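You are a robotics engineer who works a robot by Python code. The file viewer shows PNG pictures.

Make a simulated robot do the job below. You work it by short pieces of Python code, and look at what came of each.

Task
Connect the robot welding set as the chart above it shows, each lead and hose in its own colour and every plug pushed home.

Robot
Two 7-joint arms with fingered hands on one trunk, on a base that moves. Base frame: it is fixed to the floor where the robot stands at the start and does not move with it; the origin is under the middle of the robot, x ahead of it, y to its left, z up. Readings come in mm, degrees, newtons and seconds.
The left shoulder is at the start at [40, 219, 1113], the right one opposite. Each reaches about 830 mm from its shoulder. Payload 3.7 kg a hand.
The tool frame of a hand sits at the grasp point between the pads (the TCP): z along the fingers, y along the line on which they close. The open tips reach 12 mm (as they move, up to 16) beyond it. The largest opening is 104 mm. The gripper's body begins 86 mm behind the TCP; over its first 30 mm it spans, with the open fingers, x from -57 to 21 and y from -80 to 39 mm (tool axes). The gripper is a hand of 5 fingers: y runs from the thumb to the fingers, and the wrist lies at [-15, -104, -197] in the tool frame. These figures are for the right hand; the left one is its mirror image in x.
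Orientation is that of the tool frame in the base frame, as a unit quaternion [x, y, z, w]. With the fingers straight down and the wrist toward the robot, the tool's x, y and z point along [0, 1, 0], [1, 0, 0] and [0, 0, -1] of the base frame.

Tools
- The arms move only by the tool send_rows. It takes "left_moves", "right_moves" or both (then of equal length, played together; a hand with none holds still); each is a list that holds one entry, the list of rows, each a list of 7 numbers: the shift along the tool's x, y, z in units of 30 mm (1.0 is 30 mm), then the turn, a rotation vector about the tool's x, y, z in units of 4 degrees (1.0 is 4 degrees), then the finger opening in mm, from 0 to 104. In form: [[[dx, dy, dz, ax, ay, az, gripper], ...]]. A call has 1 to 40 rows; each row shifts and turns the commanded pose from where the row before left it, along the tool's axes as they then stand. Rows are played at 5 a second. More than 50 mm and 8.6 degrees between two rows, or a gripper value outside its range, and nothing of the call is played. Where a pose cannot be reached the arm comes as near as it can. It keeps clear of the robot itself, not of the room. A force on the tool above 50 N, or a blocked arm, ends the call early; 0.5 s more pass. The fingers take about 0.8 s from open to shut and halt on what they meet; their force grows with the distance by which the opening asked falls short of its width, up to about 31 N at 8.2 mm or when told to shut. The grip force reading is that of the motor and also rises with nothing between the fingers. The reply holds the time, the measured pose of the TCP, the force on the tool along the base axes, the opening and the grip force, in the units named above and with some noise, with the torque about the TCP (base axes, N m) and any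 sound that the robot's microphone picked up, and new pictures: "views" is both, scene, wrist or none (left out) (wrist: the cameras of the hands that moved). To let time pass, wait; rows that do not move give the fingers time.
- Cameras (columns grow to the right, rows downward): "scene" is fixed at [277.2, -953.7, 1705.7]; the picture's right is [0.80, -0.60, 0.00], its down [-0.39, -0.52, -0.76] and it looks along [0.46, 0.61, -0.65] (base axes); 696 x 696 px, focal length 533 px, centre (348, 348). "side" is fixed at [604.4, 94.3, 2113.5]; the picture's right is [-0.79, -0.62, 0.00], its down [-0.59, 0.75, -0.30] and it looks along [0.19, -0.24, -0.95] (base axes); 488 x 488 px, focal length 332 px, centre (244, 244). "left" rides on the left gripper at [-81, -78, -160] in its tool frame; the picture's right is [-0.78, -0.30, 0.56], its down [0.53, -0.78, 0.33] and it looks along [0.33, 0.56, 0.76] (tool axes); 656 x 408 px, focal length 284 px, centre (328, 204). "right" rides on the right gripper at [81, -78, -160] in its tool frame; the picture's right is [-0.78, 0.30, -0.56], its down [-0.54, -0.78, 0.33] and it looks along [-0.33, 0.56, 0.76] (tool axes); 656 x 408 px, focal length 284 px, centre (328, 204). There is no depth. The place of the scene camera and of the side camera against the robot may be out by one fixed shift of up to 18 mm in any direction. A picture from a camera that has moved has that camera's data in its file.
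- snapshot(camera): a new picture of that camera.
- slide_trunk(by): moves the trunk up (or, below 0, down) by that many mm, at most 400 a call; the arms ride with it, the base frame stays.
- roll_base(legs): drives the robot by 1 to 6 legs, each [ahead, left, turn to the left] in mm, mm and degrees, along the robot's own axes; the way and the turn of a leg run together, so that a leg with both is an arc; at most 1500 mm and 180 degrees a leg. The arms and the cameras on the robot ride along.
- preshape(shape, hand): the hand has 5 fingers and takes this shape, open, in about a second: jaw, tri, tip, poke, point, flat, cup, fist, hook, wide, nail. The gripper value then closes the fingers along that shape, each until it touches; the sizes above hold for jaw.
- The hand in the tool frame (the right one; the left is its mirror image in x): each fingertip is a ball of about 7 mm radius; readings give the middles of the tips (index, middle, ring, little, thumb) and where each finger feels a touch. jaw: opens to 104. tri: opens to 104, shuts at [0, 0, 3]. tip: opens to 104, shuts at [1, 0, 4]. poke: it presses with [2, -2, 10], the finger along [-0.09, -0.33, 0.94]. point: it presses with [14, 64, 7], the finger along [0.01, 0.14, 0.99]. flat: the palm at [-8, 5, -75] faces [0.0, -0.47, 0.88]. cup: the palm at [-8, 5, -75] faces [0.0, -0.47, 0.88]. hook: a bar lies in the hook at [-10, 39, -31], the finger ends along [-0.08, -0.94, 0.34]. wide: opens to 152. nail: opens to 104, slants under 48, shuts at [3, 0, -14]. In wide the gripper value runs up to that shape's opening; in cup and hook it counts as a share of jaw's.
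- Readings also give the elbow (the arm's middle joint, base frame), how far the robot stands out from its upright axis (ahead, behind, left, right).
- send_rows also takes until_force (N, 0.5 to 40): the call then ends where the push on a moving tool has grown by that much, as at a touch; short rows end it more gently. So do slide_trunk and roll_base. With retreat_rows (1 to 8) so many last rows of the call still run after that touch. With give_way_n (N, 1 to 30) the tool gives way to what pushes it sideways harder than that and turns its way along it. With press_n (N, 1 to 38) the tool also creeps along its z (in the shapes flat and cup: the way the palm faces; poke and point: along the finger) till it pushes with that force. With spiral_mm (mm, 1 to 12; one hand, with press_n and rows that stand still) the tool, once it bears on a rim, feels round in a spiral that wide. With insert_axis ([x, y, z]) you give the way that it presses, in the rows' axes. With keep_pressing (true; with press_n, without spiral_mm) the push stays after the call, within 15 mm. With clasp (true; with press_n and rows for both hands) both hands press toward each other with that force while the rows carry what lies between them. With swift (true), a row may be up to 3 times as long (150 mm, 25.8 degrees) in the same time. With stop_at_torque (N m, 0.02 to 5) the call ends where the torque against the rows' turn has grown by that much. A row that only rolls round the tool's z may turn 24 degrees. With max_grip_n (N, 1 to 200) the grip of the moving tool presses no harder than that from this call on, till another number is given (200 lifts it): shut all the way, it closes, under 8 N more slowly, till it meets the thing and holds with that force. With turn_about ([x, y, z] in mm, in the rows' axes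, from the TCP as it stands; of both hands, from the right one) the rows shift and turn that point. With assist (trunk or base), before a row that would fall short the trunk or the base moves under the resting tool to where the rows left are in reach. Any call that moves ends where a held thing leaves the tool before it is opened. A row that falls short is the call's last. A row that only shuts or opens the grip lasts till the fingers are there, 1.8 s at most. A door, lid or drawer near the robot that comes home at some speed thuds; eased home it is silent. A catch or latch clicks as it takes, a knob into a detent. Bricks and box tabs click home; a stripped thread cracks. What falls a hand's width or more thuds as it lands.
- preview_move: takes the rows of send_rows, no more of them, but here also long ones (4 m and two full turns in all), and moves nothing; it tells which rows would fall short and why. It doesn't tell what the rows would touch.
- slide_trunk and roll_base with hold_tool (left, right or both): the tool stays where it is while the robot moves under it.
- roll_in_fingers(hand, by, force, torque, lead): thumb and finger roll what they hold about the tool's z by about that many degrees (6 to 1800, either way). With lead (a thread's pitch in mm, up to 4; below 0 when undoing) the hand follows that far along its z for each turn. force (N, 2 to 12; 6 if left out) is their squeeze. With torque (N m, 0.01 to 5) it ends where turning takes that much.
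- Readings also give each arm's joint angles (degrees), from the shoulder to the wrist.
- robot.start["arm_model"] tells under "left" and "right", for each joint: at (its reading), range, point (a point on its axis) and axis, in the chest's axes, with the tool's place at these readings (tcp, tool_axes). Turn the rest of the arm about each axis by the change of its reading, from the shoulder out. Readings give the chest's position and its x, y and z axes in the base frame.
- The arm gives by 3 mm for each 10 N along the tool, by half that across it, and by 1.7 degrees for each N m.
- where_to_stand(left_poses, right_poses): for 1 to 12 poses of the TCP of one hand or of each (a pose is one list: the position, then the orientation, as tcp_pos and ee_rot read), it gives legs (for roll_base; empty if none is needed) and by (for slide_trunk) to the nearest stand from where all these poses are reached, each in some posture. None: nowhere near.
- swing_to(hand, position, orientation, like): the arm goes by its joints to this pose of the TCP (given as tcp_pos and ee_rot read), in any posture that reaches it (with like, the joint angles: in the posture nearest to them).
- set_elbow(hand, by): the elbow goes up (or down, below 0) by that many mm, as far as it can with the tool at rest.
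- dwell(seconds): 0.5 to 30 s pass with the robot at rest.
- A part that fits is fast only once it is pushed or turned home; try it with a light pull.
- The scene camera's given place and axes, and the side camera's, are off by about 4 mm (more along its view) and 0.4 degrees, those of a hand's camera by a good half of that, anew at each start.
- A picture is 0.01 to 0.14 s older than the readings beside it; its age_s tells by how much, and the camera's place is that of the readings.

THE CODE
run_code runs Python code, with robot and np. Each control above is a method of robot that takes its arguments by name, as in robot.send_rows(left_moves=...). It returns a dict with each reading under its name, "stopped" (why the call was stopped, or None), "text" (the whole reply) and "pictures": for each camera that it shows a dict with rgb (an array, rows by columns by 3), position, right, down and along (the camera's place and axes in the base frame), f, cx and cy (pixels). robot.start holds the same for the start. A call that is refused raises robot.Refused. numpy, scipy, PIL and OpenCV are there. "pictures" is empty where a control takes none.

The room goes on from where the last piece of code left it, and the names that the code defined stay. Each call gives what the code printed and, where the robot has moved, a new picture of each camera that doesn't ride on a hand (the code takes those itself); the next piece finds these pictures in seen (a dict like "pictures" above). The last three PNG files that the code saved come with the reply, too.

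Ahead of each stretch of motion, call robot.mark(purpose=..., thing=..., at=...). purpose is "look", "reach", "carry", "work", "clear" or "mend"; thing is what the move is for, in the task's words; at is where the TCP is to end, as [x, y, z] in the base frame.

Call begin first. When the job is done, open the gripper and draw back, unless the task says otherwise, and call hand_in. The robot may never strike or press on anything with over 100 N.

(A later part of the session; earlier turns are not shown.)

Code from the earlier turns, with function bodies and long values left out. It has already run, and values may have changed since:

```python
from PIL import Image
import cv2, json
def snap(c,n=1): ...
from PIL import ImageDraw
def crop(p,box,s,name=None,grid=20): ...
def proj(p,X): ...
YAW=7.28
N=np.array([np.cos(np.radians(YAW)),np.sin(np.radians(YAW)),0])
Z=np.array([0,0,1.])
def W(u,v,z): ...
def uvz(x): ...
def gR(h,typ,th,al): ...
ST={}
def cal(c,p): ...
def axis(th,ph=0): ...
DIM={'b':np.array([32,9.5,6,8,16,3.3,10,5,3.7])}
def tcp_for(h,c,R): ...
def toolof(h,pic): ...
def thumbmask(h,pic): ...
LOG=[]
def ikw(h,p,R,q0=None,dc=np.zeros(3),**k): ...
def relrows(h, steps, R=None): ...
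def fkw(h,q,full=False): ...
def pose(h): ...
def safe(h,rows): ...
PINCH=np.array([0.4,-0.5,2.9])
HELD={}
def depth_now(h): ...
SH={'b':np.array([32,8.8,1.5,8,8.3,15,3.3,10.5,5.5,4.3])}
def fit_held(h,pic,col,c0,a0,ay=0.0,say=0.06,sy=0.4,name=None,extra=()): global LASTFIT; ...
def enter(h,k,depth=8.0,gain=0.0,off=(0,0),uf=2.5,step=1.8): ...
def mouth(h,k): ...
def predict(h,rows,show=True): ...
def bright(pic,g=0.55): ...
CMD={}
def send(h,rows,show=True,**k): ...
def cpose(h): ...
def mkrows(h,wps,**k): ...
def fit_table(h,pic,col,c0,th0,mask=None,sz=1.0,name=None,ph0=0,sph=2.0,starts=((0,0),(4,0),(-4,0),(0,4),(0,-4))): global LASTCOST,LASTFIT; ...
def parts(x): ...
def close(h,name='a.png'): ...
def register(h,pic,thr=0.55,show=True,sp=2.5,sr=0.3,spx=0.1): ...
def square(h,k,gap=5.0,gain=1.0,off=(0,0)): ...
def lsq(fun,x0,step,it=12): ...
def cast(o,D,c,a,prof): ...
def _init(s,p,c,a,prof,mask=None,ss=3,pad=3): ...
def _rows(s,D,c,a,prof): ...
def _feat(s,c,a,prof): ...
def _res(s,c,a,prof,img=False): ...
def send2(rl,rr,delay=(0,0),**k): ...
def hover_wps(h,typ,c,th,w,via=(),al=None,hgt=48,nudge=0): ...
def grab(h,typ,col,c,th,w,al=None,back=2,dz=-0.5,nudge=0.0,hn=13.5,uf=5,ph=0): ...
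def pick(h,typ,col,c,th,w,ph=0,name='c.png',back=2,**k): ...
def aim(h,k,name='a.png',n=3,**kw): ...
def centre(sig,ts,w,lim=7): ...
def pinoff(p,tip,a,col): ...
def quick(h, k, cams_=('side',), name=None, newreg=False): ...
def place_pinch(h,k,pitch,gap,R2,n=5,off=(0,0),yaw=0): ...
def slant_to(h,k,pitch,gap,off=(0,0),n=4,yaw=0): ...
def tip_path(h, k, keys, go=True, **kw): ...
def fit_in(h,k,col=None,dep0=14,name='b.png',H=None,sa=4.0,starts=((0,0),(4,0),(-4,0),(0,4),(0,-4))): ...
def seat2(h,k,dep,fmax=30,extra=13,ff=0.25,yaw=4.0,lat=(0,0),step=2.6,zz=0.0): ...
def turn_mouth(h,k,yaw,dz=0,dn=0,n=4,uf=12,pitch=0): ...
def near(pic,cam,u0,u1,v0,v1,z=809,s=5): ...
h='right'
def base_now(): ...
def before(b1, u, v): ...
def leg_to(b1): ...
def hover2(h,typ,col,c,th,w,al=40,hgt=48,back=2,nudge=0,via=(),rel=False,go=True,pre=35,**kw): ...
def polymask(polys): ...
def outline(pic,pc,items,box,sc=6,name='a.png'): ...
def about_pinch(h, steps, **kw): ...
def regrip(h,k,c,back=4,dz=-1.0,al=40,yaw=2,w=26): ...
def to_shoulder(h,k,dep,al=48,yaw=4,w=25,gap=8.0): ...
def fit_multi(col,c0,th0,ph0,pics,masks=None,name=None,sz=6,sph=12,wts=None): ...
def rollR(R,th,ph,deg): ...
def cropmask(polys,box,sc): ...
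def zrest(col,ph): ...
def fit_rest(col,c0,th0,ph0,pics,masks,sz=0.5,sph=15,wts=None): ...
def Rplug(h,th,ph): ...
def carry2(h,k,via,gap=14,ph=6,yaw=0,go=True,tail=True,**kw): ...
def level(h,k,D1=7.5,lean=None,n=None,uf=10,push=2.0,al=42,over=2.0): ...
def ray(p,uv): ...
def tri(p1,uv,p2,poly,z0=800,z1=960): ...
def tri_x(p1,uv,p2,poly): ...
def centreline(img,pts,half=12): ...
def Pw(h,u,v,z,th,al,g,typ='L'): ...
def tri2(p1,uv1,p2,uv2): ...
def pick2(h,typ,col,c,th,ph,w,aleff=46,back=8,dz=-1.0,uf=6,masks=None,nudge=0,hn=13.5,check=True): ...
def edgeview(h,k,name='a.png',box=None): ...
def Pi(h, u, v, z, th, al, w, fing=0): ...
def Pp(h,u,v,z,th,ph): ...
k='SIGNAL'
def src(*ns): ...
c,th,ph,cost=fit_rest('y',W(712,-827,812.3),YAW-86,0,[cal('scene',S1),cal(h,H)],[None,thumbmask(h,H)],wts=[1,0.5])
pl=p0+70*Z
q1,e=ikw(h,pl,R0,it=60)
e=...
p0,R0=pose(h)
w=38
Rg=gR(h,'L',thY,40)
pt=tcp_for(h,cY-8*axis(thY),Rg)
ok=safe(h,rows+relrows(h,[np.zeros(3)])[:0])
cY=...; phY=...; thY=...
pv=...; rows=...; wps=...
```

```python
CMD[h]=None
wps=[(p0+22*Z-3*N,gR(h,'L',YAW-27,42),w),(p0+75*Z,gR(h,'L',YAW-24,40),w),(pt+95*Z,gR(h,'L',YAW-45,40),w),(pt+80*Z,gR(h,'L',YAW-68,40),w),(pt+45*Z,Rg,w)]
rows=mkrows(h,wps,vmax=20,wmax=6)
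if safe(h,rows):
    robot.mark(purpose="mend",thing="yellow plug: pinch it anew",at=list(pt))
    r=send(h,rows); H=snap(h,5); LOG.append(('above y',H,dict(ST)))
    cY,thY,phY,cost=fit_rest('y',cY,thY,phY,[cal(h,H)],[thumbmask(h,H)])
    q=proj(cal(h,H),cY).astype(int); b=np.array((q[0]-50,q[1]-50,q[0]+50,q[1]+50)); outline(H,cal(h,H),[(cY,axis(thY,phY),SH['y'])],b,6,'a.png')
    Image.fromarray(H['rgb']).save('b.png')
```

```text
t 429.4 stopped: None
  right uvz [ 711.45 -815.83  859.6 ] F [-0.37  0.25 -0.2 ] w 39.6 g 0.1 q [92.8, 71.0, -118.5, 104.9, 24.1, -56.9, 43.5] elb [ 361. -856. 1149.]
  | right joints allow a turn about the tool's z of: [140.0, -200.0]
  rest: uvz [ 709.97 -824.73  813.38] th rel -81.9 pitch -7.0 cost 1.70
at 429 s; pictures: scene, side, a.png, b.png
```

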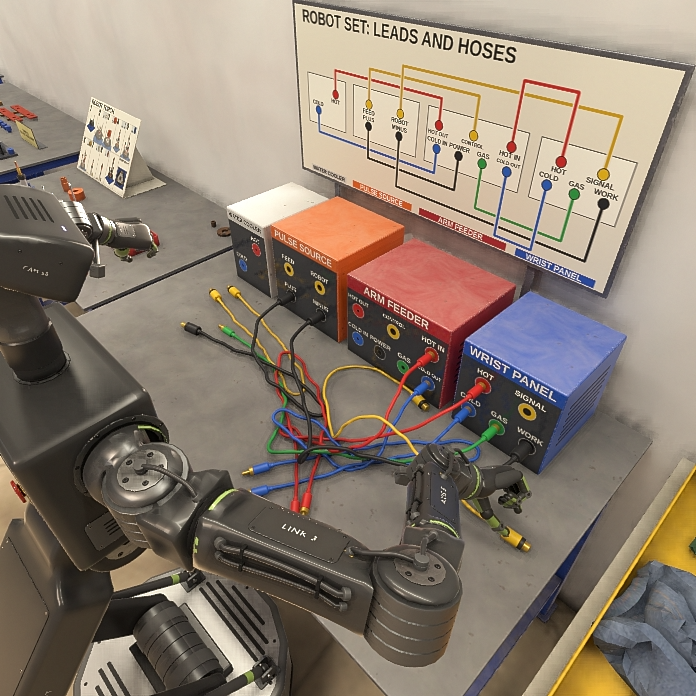

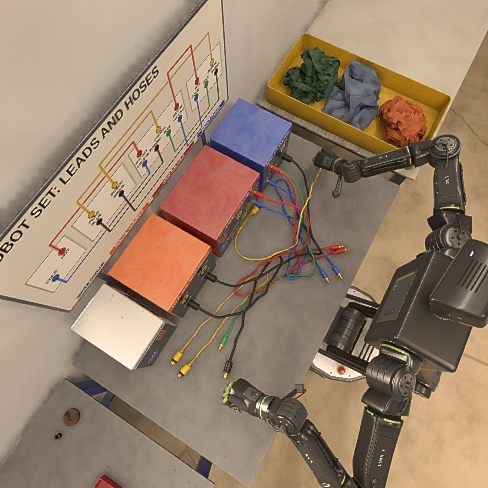

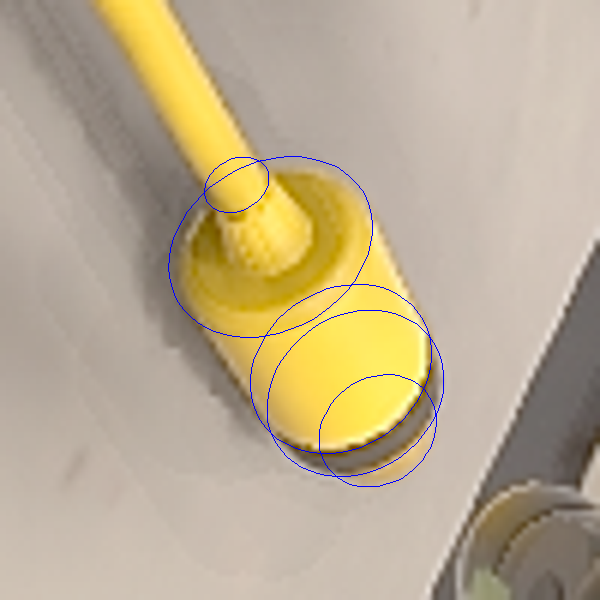

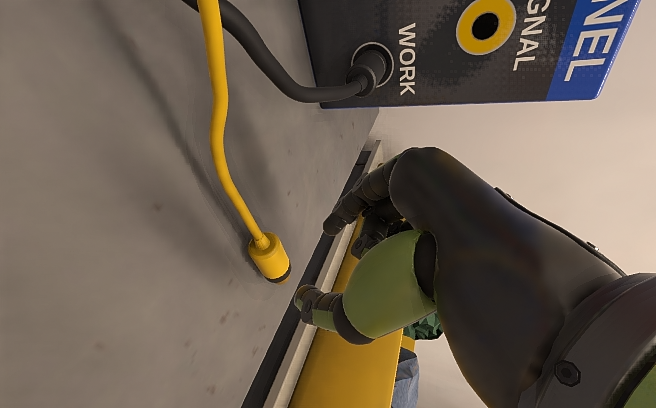

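```python
S1=snap('scene',8); pcs=[cal('scene',S1),cal(h,H)]
res=[]
for ph0 in (0,-6,-12):
    res.append(fit_rest('y',W(710.2,-827.3,814),YAW-82,ph0,pcs,[None,thumbmask(h,H)],sph=40,sz=1.0))
cY,thY,phY,cost=min(res,key=lambda x:x[3])
ims=[]
for pic,pc,hw,sc in ((H,pcs[1],50,6),(S1,pcs[0],25,12)):
    q=proj(pc,cY).astype(int); b=np.array((q[0]-hw,q[1]-hw,q[0]+hw,q[1]+hw)); ims.append(np.array(outline(pic,pc,[(cY,axis(thY,phY),SH['y'])],b,sc,None)))
Image.fromarray(np.hstack(ims)).save('a.png'); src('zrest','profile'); print(PINCH)
```

```text
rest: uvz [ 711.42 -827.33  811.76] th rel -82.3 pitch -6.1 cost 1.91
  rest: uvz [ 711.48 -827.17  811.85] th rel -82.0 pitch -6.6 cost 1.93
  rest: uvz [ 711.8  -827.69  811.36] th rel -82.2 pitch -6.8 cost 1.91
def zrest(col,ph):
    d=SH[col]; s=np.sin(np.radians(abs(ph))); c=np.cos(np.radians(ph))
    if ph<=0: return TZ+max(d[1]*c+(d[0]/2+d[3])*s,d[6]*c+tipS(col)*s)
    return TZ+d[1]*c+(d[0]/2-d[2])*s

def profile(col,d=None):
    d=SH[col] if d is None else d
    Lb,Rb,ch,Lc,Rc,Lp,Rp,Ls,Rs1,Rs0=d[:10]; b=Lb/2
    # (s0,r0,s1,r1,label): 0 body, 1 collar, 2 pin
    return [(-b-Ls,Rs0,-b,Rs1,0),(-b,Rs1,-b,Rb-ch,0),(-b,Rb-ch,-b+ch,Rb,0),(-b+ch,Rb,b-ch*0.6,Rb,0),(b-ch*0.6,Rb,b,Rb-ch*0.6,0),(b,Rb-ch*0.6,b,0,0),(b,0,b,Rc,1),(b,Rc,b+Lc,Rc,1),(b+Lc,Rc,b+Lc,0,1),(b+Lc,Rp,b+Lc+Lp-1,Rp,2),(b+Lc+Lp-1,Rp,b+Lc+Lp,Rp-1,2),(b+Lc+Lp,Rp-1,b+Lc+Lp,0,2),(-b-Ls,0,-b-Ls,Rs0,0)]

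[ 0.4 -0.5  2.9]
at 429 s; pictures: a.png
```

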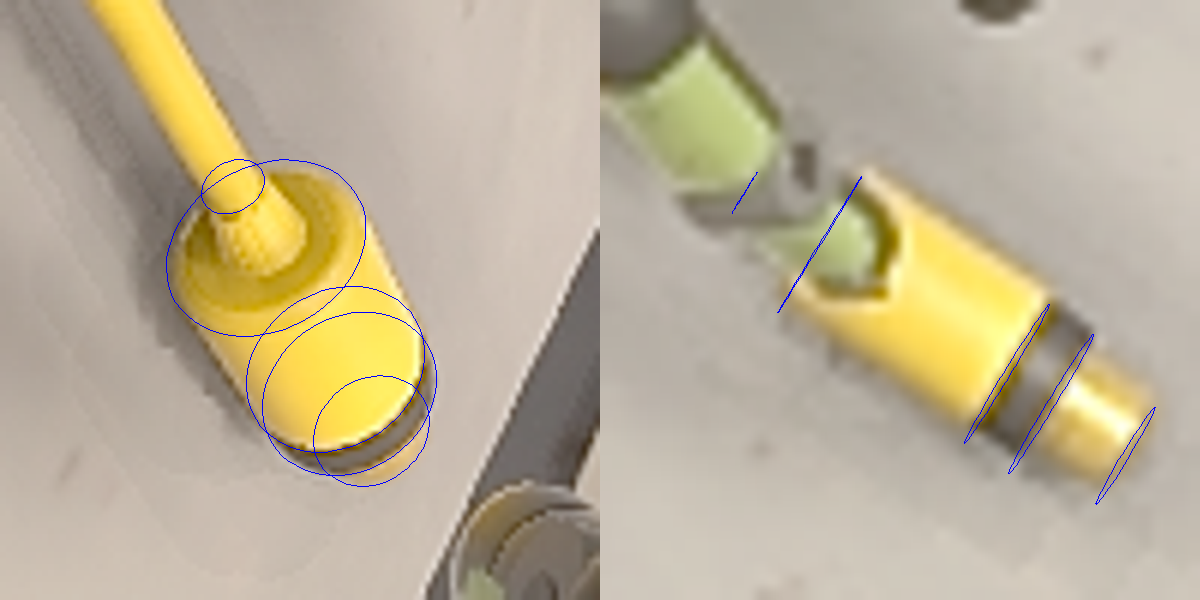

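```python
from scipy.optimize import least_squares
from scipy.spatial import ConvexHull
def ycontour(pic,q,hw,up=4):
    b=(q[0]-hw,q[1]-hw,q[0]+hw,q[1]+hw); a=pic['rgb'][b[1]:b[3],b[0]:b[2]].astype(float); a=cv2.resize(a,None,fx=up,fy=up,interpolation=cv2.INTER_CUBIC)
    s=(a[...,0]+a[...,1])/2-a[...,2]; s=s/(a.max(2)+10); m=(s>0.47).astype(np.uint8)
    cs,_=cv2.findContours(m,cv2.RETR_EXTERNAL,cv2.CHAIN_APPROX_NONE); c=max(cs,key=len)[:,0,:].astype(float)
    return (c+0.5)/up+np.array(b[:2]),s
def bodyhull(pc,c,a,Lb,Rb,ch):
    e1=np.cross(a,Z); e1/=np.linalg.norm(e1); e2=np.cross(a,e1); t=np.linspace(0,2*np.pi,72,endpoint=False); ring=np.cos(t)[:,None]*e1+np.sin(t)[:,None]*e2; b=Lb/2
    P=np.vstack([c+s*a+r*ring for s,r in ((-b,Rb-ch),(-b+ch*0.3,Rb-ch*0.3),(-b+ch,Rb),(b-ch*0.6,Rb),(b,Rb-ch*0.6))]); return ConvexHull(proj(pc,P)).equations
def sdist(E,pts): return (pts@E[:,:2].T+E[:,2]).max(1)
q=proj(pcs[1],cY).astype(int); pts,s=ycontour(H,q,45)
rel=proj(pcs[1],np.array([cY-27*axis(thY,phY),cY-16*axis(thY,phY)])); dd=np.linalg.norm(pts-rel[0],axis=1)
E=bodyhull(pcs[1],cY,axis(thY,phY),33,12,1.9); keep=(np.abs(sdist(E,pts))<3)&(dd>9)
pts=pts[keep]
for mode in ('R12','free'):
  for ph_ in (0,-4,-8):
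    def f(x):
        Rb=12 if mode=='R12' else x[3]; Lb=33 if mode=='R12' else x[4]
        c=np.r_[x[:2],zrest('y',ph_)-(12-Rb)]; return np.r_[sdist(bodyhull(pcs[1],c,axis(x[2],ph_),Lb,Rb,1.9),pts),0.01*(x[3]-12),0.01*(x[4]-33)]
    so=least_squares(f,np.r_[cY[:2],thY,12,33],loss='soft_l1',f_scale=0.4); x=so.x
    print(mode,ph_,uvz(np.r_[x[:2],zrest('y',ph_)]),'th %.1f R %.1f L %.1f rms %.2f'%(x[2]-YAW,x[3],x[4],np.sqrt(np.mean(so.fun**2))))
im=crop(bright(H),(q[0]-45,q[1]-45,q[0]+45,q[1]+45),8,None,0); im=im if isinstance(im,Image.Image) else Image.fromarray(np.array(im)); d_=ImageDraw.Draw(im)
for p_ in (pts-(q-45))*8: d_.point(tuple(p_),fill=(0,0,255))
im.save('a.png')
```

```text
R12 0 [ 711.64 -827.71  812.3 ] th -85.1 R 12.0 L 33.0 rms 1.50
R12 -4 [ 710.37 -826.48  813.92] th -81.8 R 12.0 L 33.0 rms 1.48
R12 -8 [ 708.79 -824.86  815.48] th -78.0 R 12.0 L 33.0 rms 1.46
free 0 [ 711.96 -829.72  812.3 ] th -86.9 R 11.1 L 32.0 rms 0.38
free -4 [ 710.65 -827.81  813.92] th -83.7 R 11.0 L 33.5 rms 0.36
free -8 [ 709.41 -826.09  815.48] th -80.5 R 10.8 L 36.0 rms 0.37
at 429 s; pictures: a.png
```

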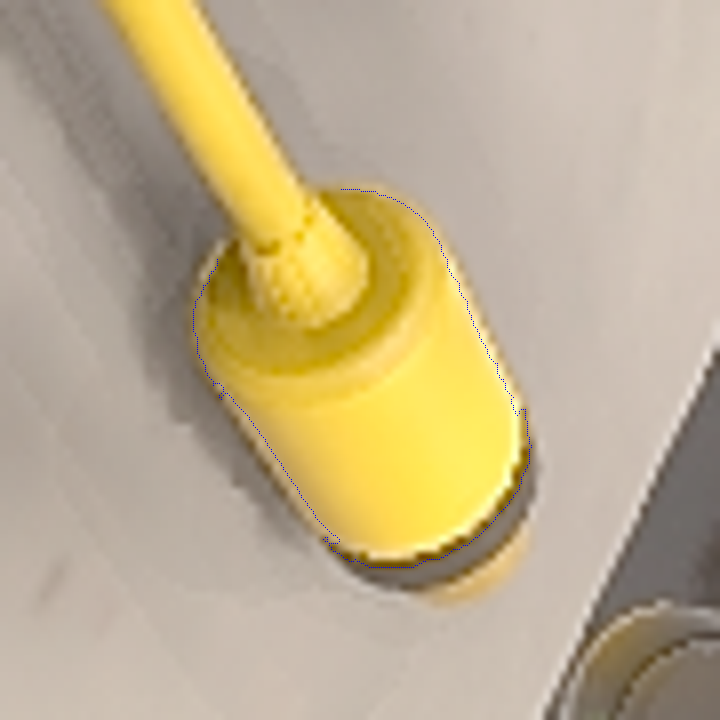

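```python
cY=W(711,-828.2,813.2); thY=YAW-84.5; phY=-2.5
out=pick2(h,'L','y',cY,thY,phY,38,aleff=47,back=7,dz=0.0)
Image.fromarray(LOG[-1][1]['rgb']).save('b.png')
```

```text
t 431.9 stopped: None
  right uvz [ 710.71 -820.88  818.6 ] F [-0.6   0.08 -0.3 ] w 39.6 g 0.1 q [86.0, 64.9, -120.7, 100.5, 15.4, -61.6, 54.8] elb [ 390. -843. 1132.]
  | right joints allow a turn about the tool's z of: [140.0, -190.0]
  err uvz [-0.68 -0.5   2.9 ] rot [ 0.1  -0.45 -0.08]
  table: c [ 814.91 -737.11  812.43] uv [ 714.93 -834.43  812.43] th -76.7 pitch -5.4 cost 1.59
  off: along -0.3 side 0.7 up -2.9
at 432 s; pictures: scene, side, a.png, b.png
```

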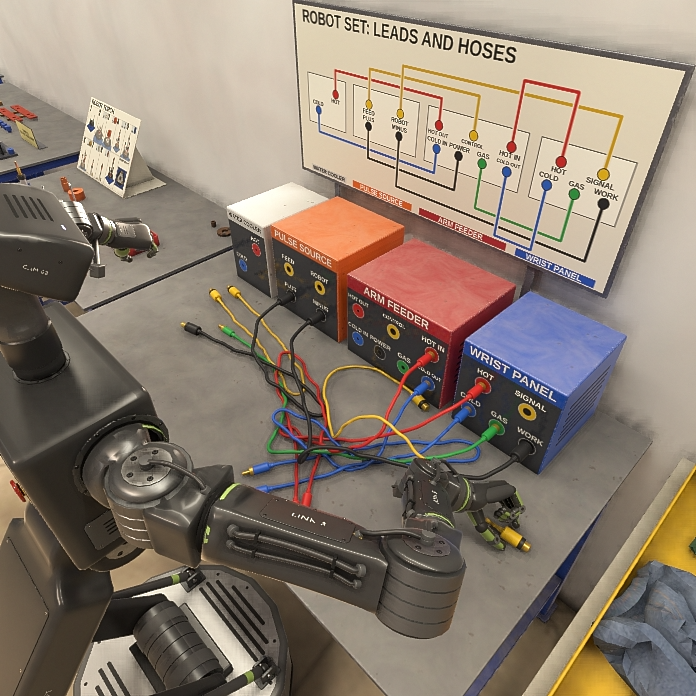

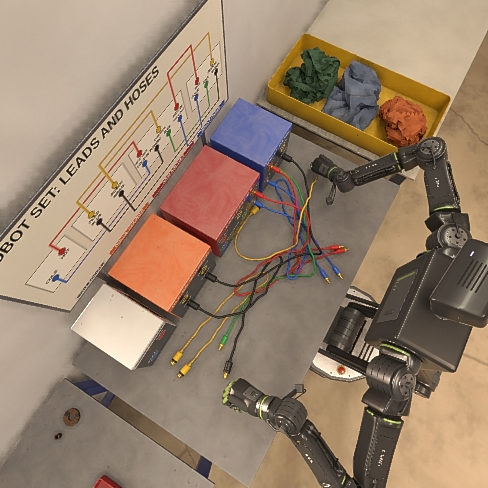

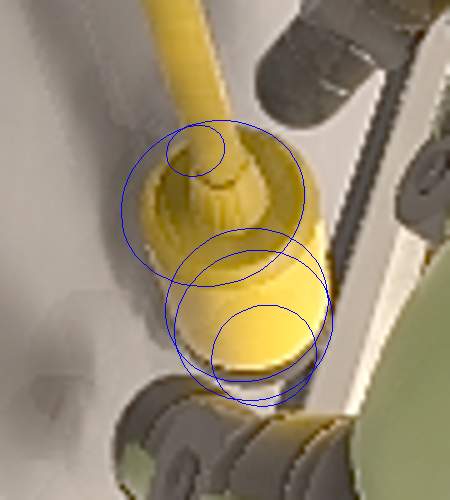

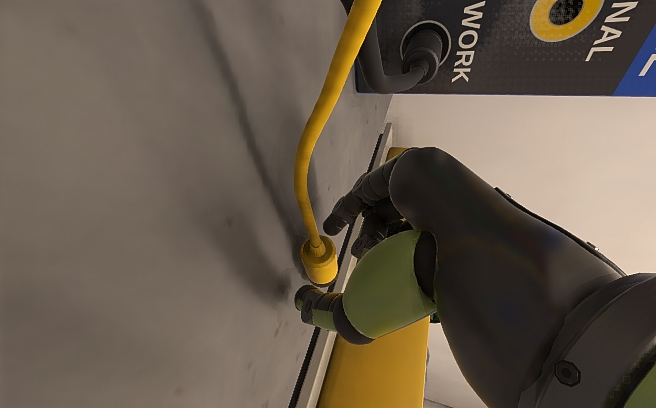

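```python
def ycont2(pic,q,hw,up=4,thr=0.30):
    b=(q[0]-hw,q[1]-hw,q[0]+hw,q[1]+hw); a=pic['rgb'][b[1]:b[3],b[0]:b[2]].astype(float); a=cv2.resize(a,None,fx=up,fy=up,interpolation=cv2.INTER_CUBIC)
    s=((a[...,0]+a[...,1])/2-a[...,2])/(a.max(2)+25); lo,hi=np.percentile(s,30),np.percentile(s,95); m=(s>(lo+hi)/2).astype(np.uint8)
    cs,_=cv2.findContours(m,cv2.RETR_EXTERNAL,cv2.CHAIN_APPROX_NONE); c=max(cs,key=len)[:,0,:].astype(float)
    return (c+0.5)/up+np.array(b[:2])
Ha=LOG[-2][1]; Hb=LOG[-1][1]; S1=snap('scene',8)
views=[(Ha,cal(h,Ha),45),(Hb,cal(h,Hb),45),(S1,cal('scene',S1),22)]
x=np.r_[W(711,-828,814.5),YAW-83,-7,11.4,33]
for rep in range(3):
    P=[]
    for pic,pc,hw in views:
        a=axis(x[3],x[4]); q=proj(pc,x[:3]).astype(int); pts=ycont2(pic,q,hw); E=bodyhull(pc,x[:3],a,x[6],x[5],1.9)
        rl=proj(pc,np.array([x[:3]-s_*a for s_ in (20,27,35,45)])); dd=np.min([np.linalg.norm(pts-r_,axis=1) for r_ in rl],0)
        P.append(pts[(np.abs(sdist(E,pts))<(4 if rep==0 else 2)*hw/45)&(dd>8*hw/45*(1 if hw>30 else 1.6))])
    so=least_squares(lambda x:np.concatenate([sdist(bodyhull(pc,x[:3],axis(x[3],x[4]),x[6],x[5],1.9),pts) for (pic,pc,hw),pts in zip(views,P)]),x,loss='soft_l1',f_scale=0.4); x=so.x
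    print(uvz(x[:3]),'th %.1f ph %.1f R %.2f L %.1f rms %.2f'%(x[3]-YAW,x[4],x[5],x[6],np.sqrt(np.mean(so.fun**2))),[len(p_) for p_ in P])
p,R=pose(h); a=axis(x[3],x[4]); e=p+R@PINCH-x[:3]; up=np.cross(a,axis(x[3]+90)); print('pinch: along %.1f side %.1f up %.1f'%(e@a,e@R[:,1],e@up),'zrest',zrest('y',x[4]))
ims=[]
for (pic,pc,hw),pts in zip(views,P):
    q=proj(pc,x[:3]).astype(int); b=np.array((q[0]-hw,q[1]-hw,q[0]+hw,q[1]+hw)); sc=440/(2*hw); sh=SH['y'].copy(); sh[0]=x[6]; sh[1]=x[5]
    im=outline(pic,pc,[(x[:3],a,sh)],b,sc,None); d_=ImageDraw.Draw(im)
    for p_ in (pts-b[:2])*sc: d_.point(tuple(p_),fill=(255,0,0))
    ims.append(np.array(im.resize((440,440))))
Image.fromarray(np.hstack(ims)).save('a.png')
```

```text
[ 707.68 -823.21  817.13] th -78.7 ph -7.7 R 10.72 L 38.4 rms 0.99 [475, 465, 194]
[ 706.44 -820.51  818.09] th -82.3 ph -4.8 R 10.65 L 32.8 rms 0.57 [470, 464, 77]
[ 706.32 -820.24  818.2 ] th -82.7 ph -4.3 R 10.64 L 32.3 rms 0.46 [470, 467, 64]
pinch: along 2.0 side 3.2 up -1.7 zrest 814.0531291732192
at 432 s; pictures: a.png
```

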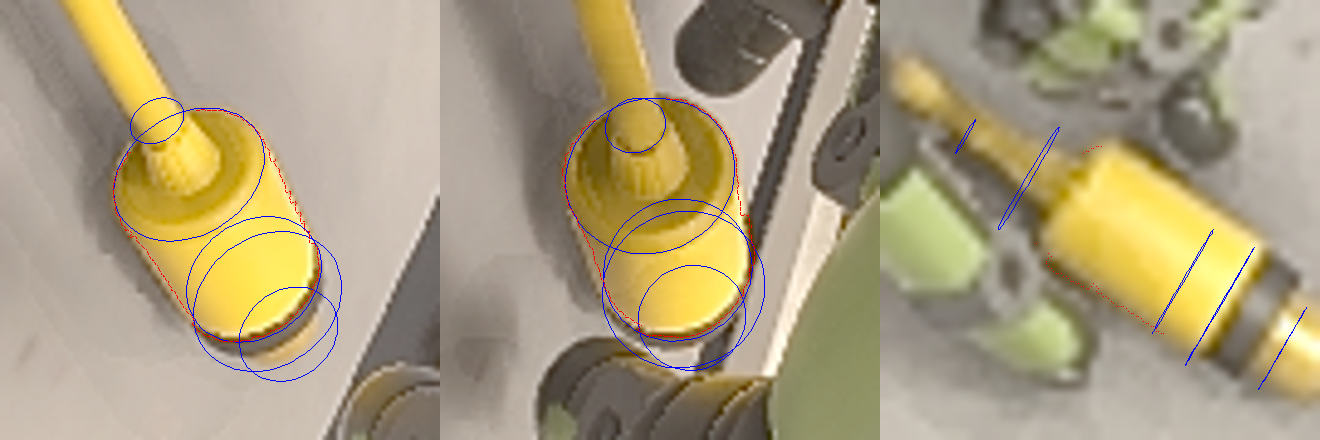

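```python
cY=W(710.3,-828,815.3); aY=axis(YAW-83.5,-6); p,R=pose(h); cT=R.T@(cY-p); cT[1]=0; HELD[h].update(cT=cT,cT0=cT,aT=R.T@aY)
ok=close(h,'a.png')
def touchoff(h):
    t=np.array(ST[h+'_fingertips']); tc=ST.get(h+'_touch'); a=HELD[h]['aT']; p,R=pose(h); up=np.cross(a,[0,1,0]); up*=np.sign((R@up)[2]); up/=np.linalg.norm(up)
    for i,nm in ((0,'index'),(4,'thumb')):
        if tc and tc[i] is not None:
            n=np.array(tc[i])-t[i]; print('  %s contact from tip centre: along %.1f y %.1f up %.1f'%(nm,n@a,n[1],n@up))
touchoff(h)
```

```text
closed w 15.1 g 30.9 F [-1.2, 0.2, -0.4] touch [[1.5, 11.1, 4.2], None, None, None, [-0.2, -11.6, 1.0]] tips [[0.9, 14.3, 4.4], [0.8, -14.8, 1.8]]
  held: yaw -83.8 pitch -5.8 cost 1.71 | tool c [-2.37  0.21  9.01] a [-0.64, 0.013, 0.769] pinch s=-6.6 off [-1.01 -0.37 -0.83]
  hold ok: True
  index contact from tip centre: along -0.6 y -3.2 up -0.3
  thumb contact from tip centre: along 0.1 y 3.2 up 1.3
at 434 s; pictures: scene, side, a.png
```

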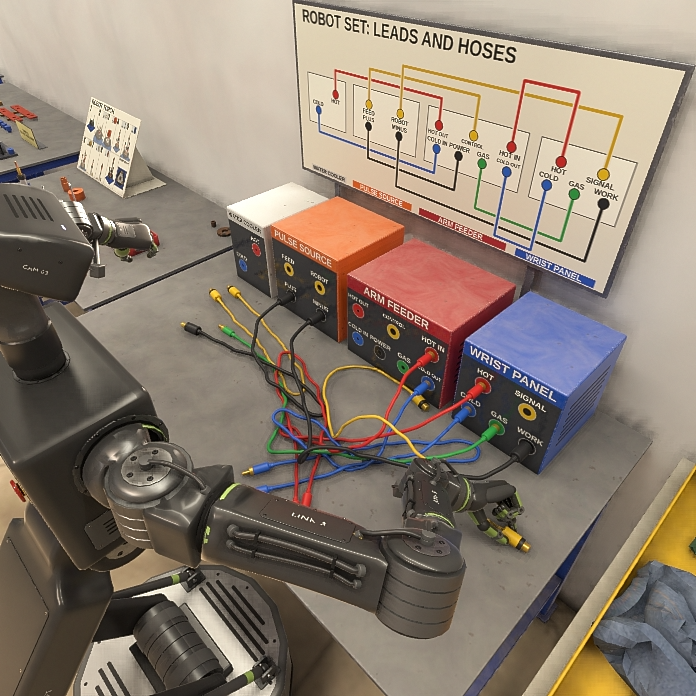

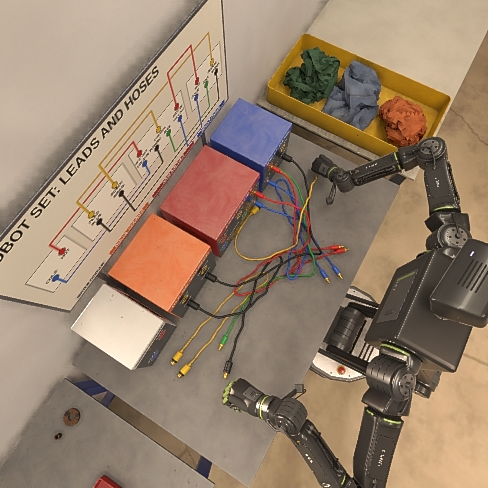

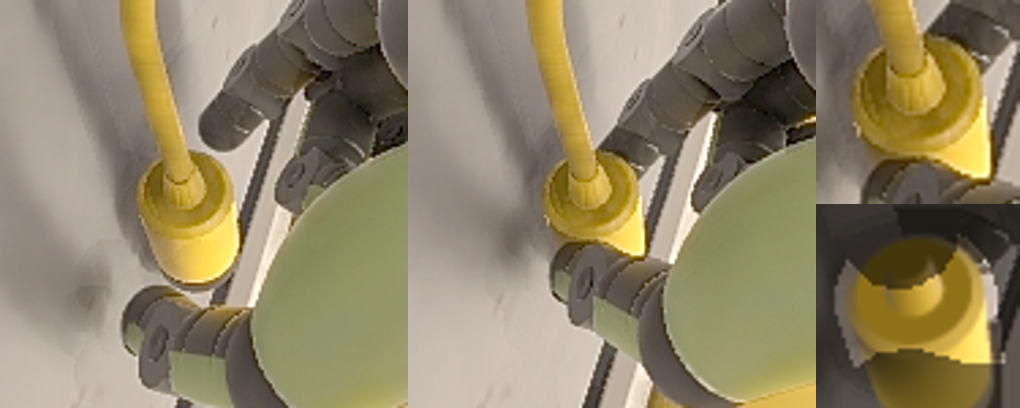

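```python
print(DIM['y'],SH['y'])
SH['y']=np.array(SH['y'],float); SH['y'][1]=11.4; SH['y'][4]=11.4; SH['y'][6]=8.0
DIM['y']=np.array(DIM['y'],float); DIM['y'][1]=11.4; DIM['y'][3]=11.4; DIM['y'][5]=8.0
H=LOG[-1][1]; p,R=toolof(h,H); d=HELD[h]
cW,aW,cT,aT=fit_held(h,H,'y',p+R@d['cT'],R@d['aT']); d.update(cT=cT,aT=aT,cT0=cT)
Image.fromarray(LASTFIT).resize((408,816)).save('b.png')
r=carry2(h,k,via=[(712,-818,850,-80,-4),(732,-798,925,-48,0),(775,-752,950,-10,0)],ph=0,vmax=22,wmax=6)
if r is not None:
    e=quick(h,k,cams_=('side',),name='a.png',newreg=True); touchoff(h)
```

```text
[33.   12.    7.2  12.   12.1   8.3  10.8   4.29  3.5 ] [33.   12.    1.9   7.2  12.   12.1   8.3  10.8   5.05  3.6 ]
  held: yaw -83.1 pitch -5.4 cost 1.55 | tool c [-2.45 -0.    8.17] a [-0.644, 0.026, 0.764] pinch s=-6.0 off [-0.57 -0.09 -0.48]
  predicted q [  94.   66. -109.   73.  154.  -38. -135.] e 0.0 elbow [ 386. -842. 1158.] lowest 1136
  rows 20
t 438.8 stopped: None
  right uvz [ 814.13 -734.18  949.4 ] F [ 0.35 -0.45 -0.1 ] w 14.8 g 31.0 q [86.9, 67.4, -97.5, 73.9, 144.5, -39.8, -129.5] elb [ 380. -845. 1142.]
  | right_touch: [[1.6, 11.1, 3.9], -, -, -, [-0.2, -11.0, 2.5]]
  | right joints allow a turn about the tool's z of: [360.0, -180.0]
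  err uvz [-0.67 -2.14 -0.93] rot [-0.33  0.24  0.  ]
  reg ['HOTOUT', 'COLDIN', 'POWER'] [-1.48  0.29 -0.27] [-0.04  0.08 -0.08] sd [1.2 1.  1.2] rms 0.02
  tip-socket [-13.97  -4.49  -0.26] yaw -1.1 pitch 0.0 cost 1.47 alpha 50 aT [-0.65  0.01  0.76] pin res [(-0.0, 49)]
  index contact from tip centre: along -0.9 y -3.2 up -0.2
  thumb contact from tip centre: along 1.2 y 3.8 up 0.3
at 439 s; pictures: scene, side, b.png, a.png
```

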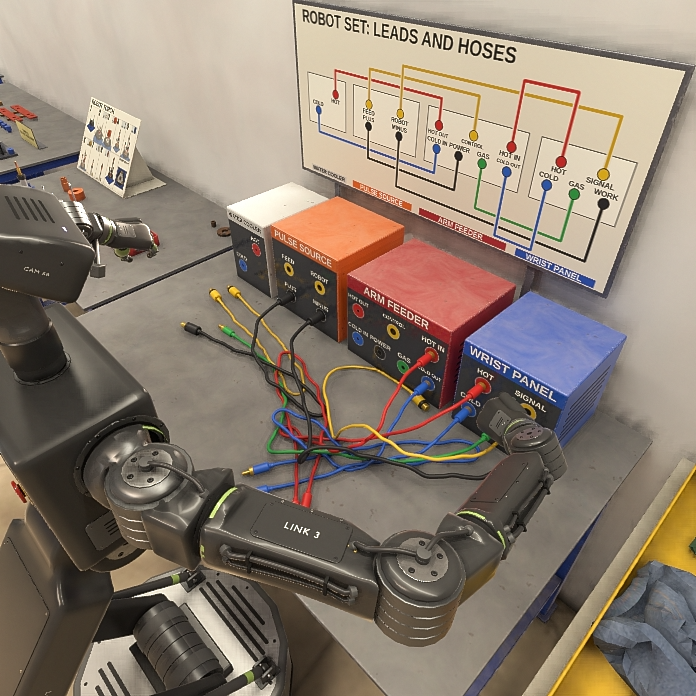

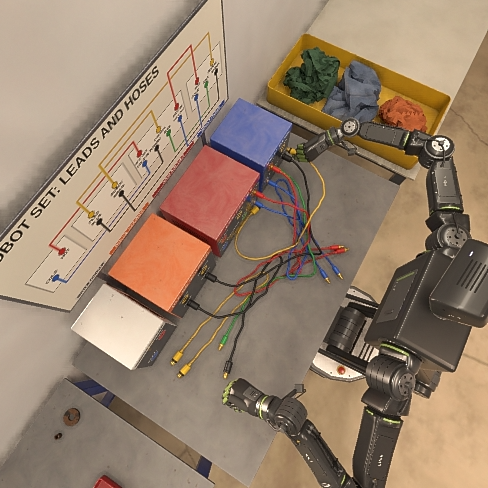

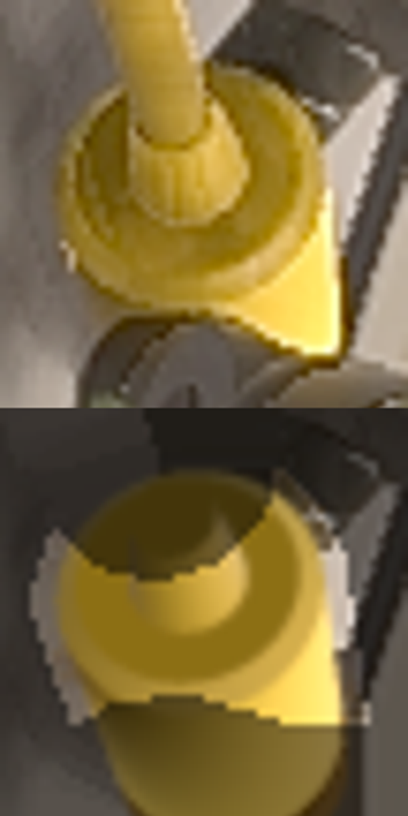

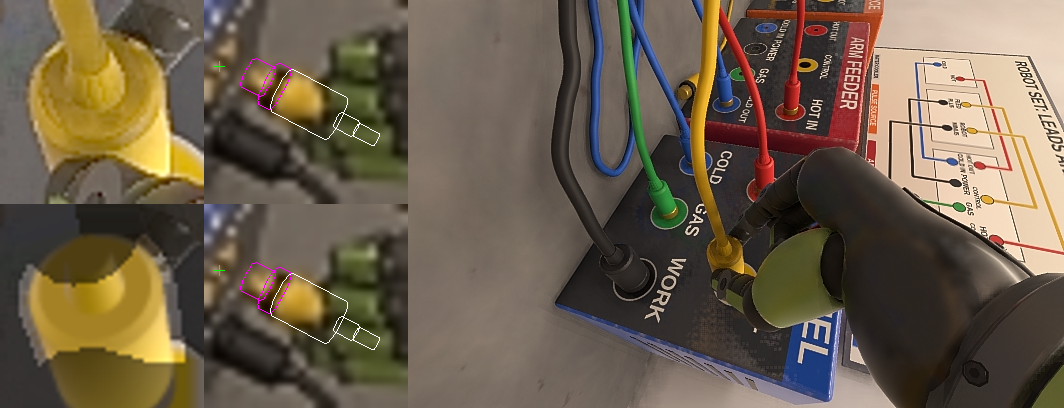

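```python
r=square(h,k,gap=5)
e=quick(h,k,cams_=('side',),name='a.png',newreg=True); touchoff(h)
H=edgeview(h,k,'b.png'); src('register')
```

```text
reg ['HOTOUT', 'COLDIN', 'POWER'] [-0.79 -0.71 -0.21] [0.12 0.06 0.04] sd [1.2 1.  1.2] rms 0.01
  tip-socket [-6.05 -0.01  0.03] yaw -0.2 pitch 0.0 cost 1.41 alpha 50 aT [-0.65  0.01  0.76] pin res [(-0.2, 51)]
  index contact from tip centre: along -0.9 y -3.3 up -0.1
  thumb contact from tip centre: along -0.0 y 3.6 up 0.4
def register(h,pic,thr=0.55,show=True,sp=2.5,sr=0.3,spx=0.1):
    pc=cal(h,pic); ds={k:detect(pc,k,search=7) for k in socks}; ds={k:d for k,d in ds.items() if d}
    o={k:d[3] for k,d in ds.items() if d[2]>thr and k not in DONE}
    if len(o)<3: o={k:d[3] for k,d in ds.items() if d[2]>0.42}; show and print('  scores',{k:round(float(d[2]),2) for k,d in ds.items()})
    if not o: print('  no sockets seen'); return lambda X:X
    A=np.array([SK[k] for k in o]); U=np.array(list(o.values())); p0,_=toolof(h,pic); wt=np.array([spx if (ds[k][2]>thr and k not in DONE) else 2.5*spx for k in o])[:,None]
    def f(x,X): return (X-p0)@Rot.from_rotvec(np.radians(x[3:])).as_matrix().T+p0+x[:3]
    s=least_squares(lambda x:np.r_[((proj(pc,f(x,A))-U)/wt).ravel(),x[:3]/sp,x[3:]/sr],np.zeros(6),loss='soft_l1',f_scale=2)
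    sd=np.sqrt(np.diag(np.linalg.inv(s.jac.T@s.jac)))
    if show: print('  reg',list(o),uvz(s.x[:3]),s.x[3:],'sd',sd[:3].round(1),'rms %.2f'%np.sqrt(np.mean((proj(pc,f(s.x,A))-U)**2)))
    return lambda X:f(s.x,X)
at 440 s; pictures: scene, side, a.png, b.png
```

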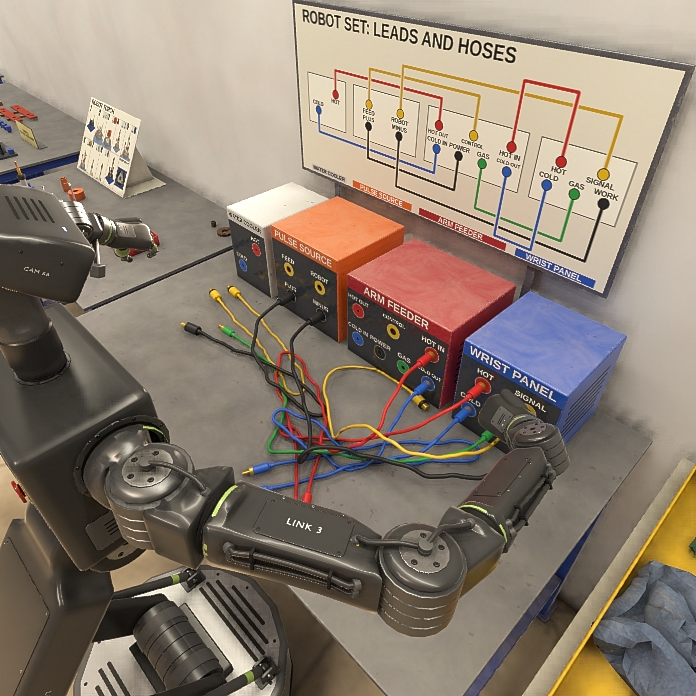

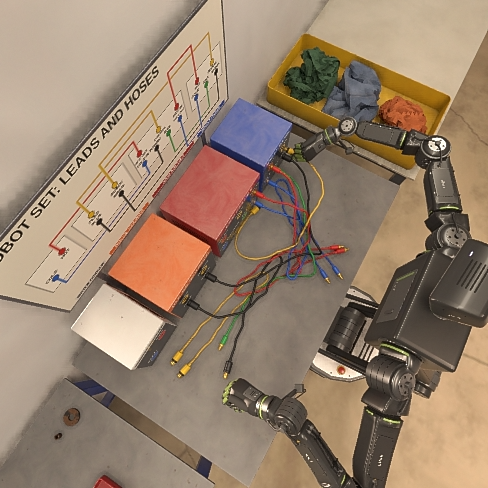

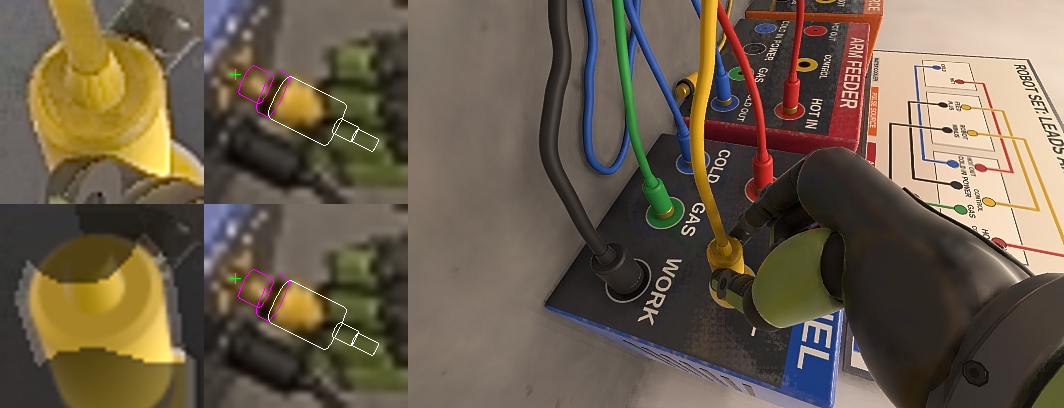

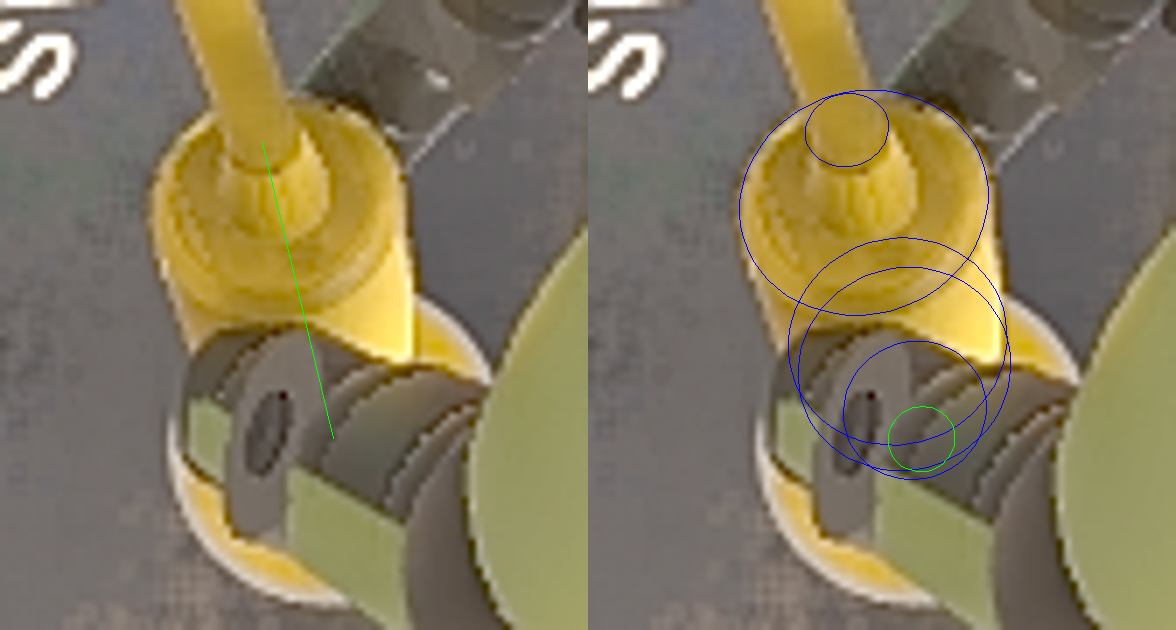

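```python
r,dep=enter(h,k,depth=9,off=(-0.4,1.0))
mouth(h,k); touchoff(h)
x,c,a=fit_in(h,k,dep0=max(dep,2),starts=((0,0),))
```

```text
t 441.7 stopped: stopped in row 7 (right hand): the force on the tool changed by as much as was asked; the commanded pose now lies on the row's line, as far along as the tool got
  right uvz [ 832.19 -730.14  950.5 ] F [ 0.36 -0.35  0.1 ] w 14.8 g 31.4 q [85.4, 63.6, -95.4, 68.3, 145.0, -42.3, -130.9] elb [ 400. -836. 1139.]
  | right_touch: [[1.9, 11.2, 3.3], -, -, -, [0.4, -10.9, 1.8]]
  | right joints allow a turn about the tool's z of: [120.0, -170.0]
  | stopped in row 7 (right hand): the force on the tool changed by as much as was asked; the commanded pose now lies on the row's line, as far along as the tool got
  depth/offset by hand pose [ 4.57  0.34 -0.19]
  F [ 0.36 -0.35  0.1 ] moment about mouth [0.016, -0.037, 0.013] tips [[0.9, 14.3, 4.4], [0.8, -14.8, 1.8]]
  index contact from tip centre: along -1.5 y -3.1 up -0.0
  thumb contact from tip centre: along 0.3 y 3.9 up 0.3
  in socket: depth 2.6 yaw 0.3 pitch 0.5 dv 0.1 dz 0.5 cost 1.38 pinch-centre [-3.79  0.86  0.68]
at 442 s; pictures: scene, side, b.png
```

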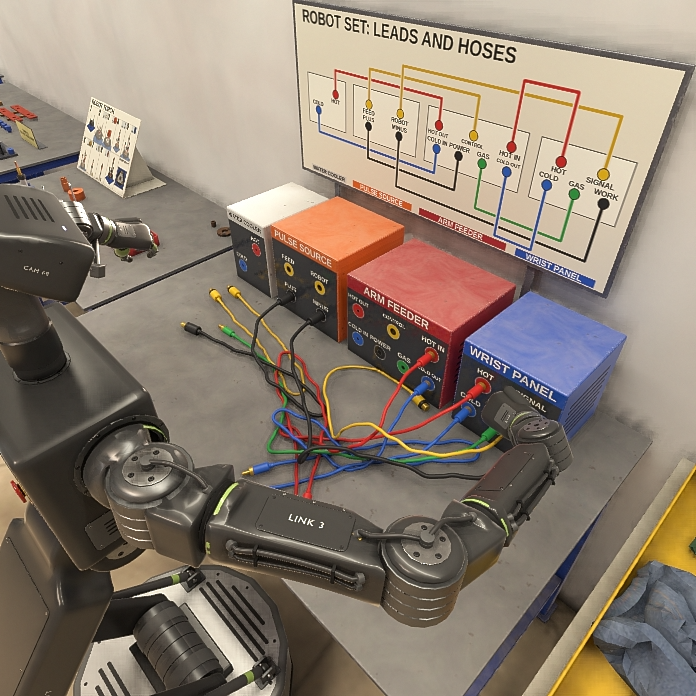

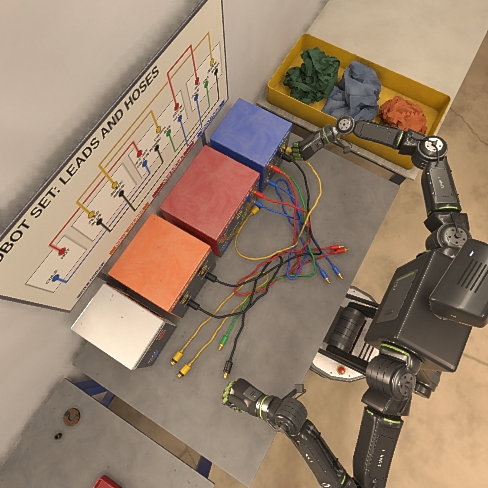

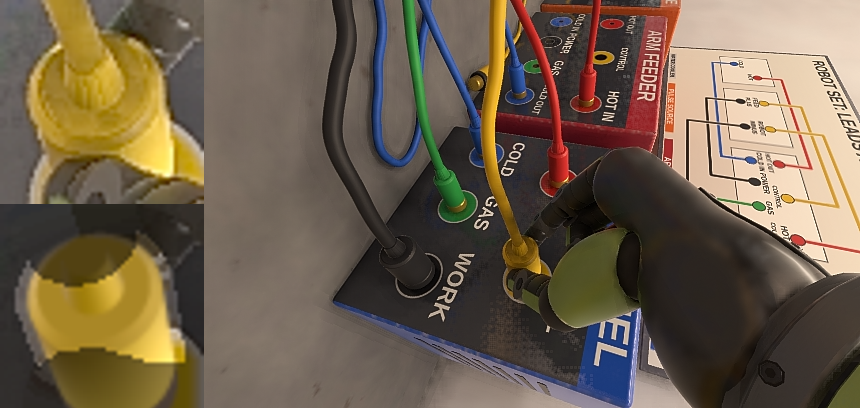

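```python
r=about_pinch(h,[(1.5,0,0,0,0),(3,-0.15,0,0.2,0),(4.5,-0.3,0,0.4,0),(6,-0.5,0,0.6,0),(7,-0.7,0,0.8,0)]); depth_now(h); mouth(h,k); touchoff(h)
x,c,a=fit_in(h,k,dep0=5,starts=((0,0),))
```

```text
t 443.1 stopped: None
  right uvz [ 835.97 -730.52  951.3 ] F [-6.38 -0.19  0.  ] w 15.2 g 30.9 q [83.4, 62.1, -91.5, 65.0, 143.7, -45.8, -131.1] elb [ 405. -830. 1131.]
  | right_touch: [[0.7, 11.5, 3.4], -, -, -, [1.0, -10.7, 2.5]]
  | right joints allow a turn about the tool's z of: [120.0, -170.0]
  depth/offset by hand pose [7.02 0.57 0.68]
  F [-6.38 -0.19  0.  ] moment about mouth [-0.018, -0.018, -0.001] tips [[0.9, 14.3, 4.4], [1.8, -14.6, 2.4]]
  index contact from tip centre: along -0.6 y -2.8 up 0.8
  thumb contact from tip centre: along 0.6 y 3.9 up 0.5
  in socket: depth 5.2 yaw 0.8 pitch -1.1 dv -0.4 dz 0.7 cost 1.33 pinch-centre [-3.18  0.91  0.3 ]
at 443 s; pictures: scene, side, b.png
```

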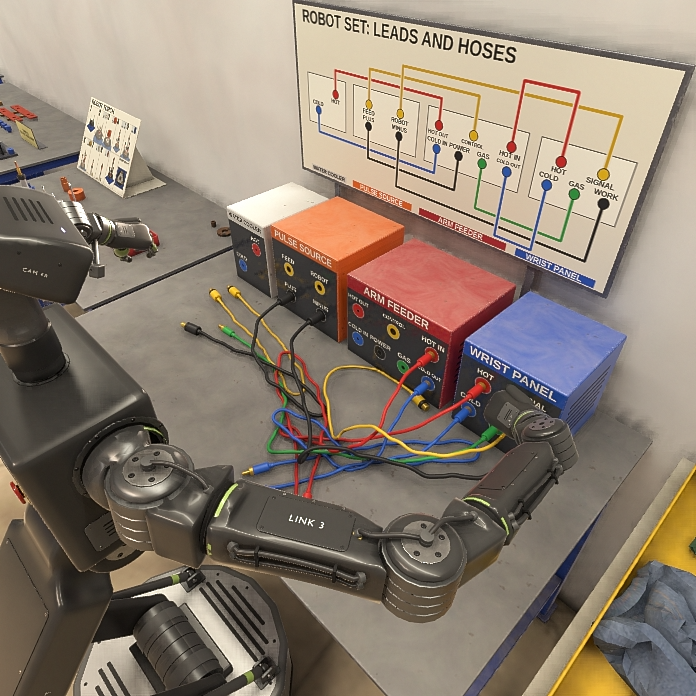

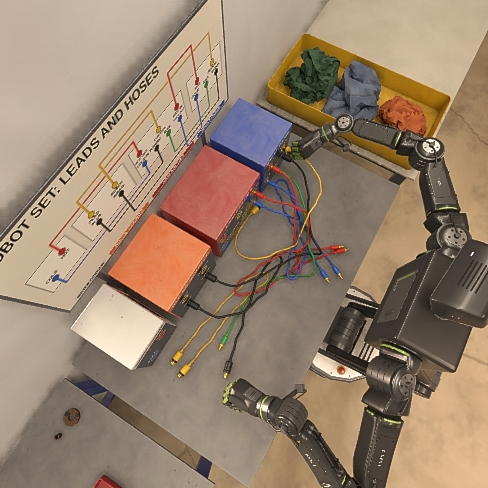

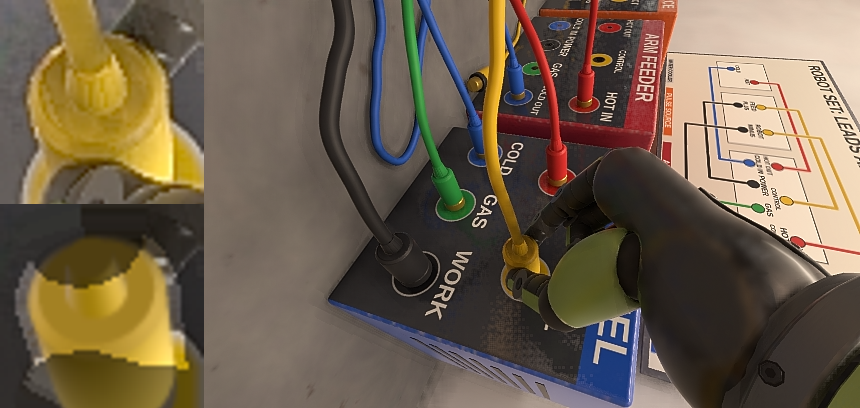

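```python
r,sn=seat2(h,k,7.0,fmax=30,extra=10,lat=(0,0),yaw=3,ff=0.12,zz=0.0,step=2.2); print('snap',sn,[l for l in r['text'].split('\n') if 'heard' in l or 'sound' in l]); touchoff(h)
x,c,a=fit_in(h,k,dep0=10,starts=((0,0),))
```

```text
t 444.8 stopped: None
  right uvz [ 843.82 -731.42  950.5 ] F [-17.25   0.69  -0.4 ] w 15.5 g 31.1 q [79.5, 58.3, -84.8, 57.7, 141.9, -52.3, -134.2] elb [ 422. -821. 1120.]
  | right_touch: [[0.9, 12.5, 4.1], -, -, -, [2.6, -10.3, 1.5]]
  | right joints allow a turn about the tool's z of: [120.0, -100.0]
  | heard: snap
  depth/offset by hand pose [15.06  2.99  1.13]
  F [-17.25   0.69  -0.4 ] moment about mouth [-0.017, -0.047, 0.01] tips [[0.7, 15.5, 3.6], [2.6, -13.8, 1.5]]
snap True ['heard: snap']
  index contact from tip centre: along 0.2 y -3.0 up -0.5
  thumb contact from tip centre: along 0.0 y 3.5 up 0.0
  in socket: depth 10.8 yaw 0.3 pitch -0.1 dv -0.4 dz 0.4 cost 1.38 pinch-centre [-1.65  1.35  1.3 ]
at 445 s; pictures: scene, side, b.png
```

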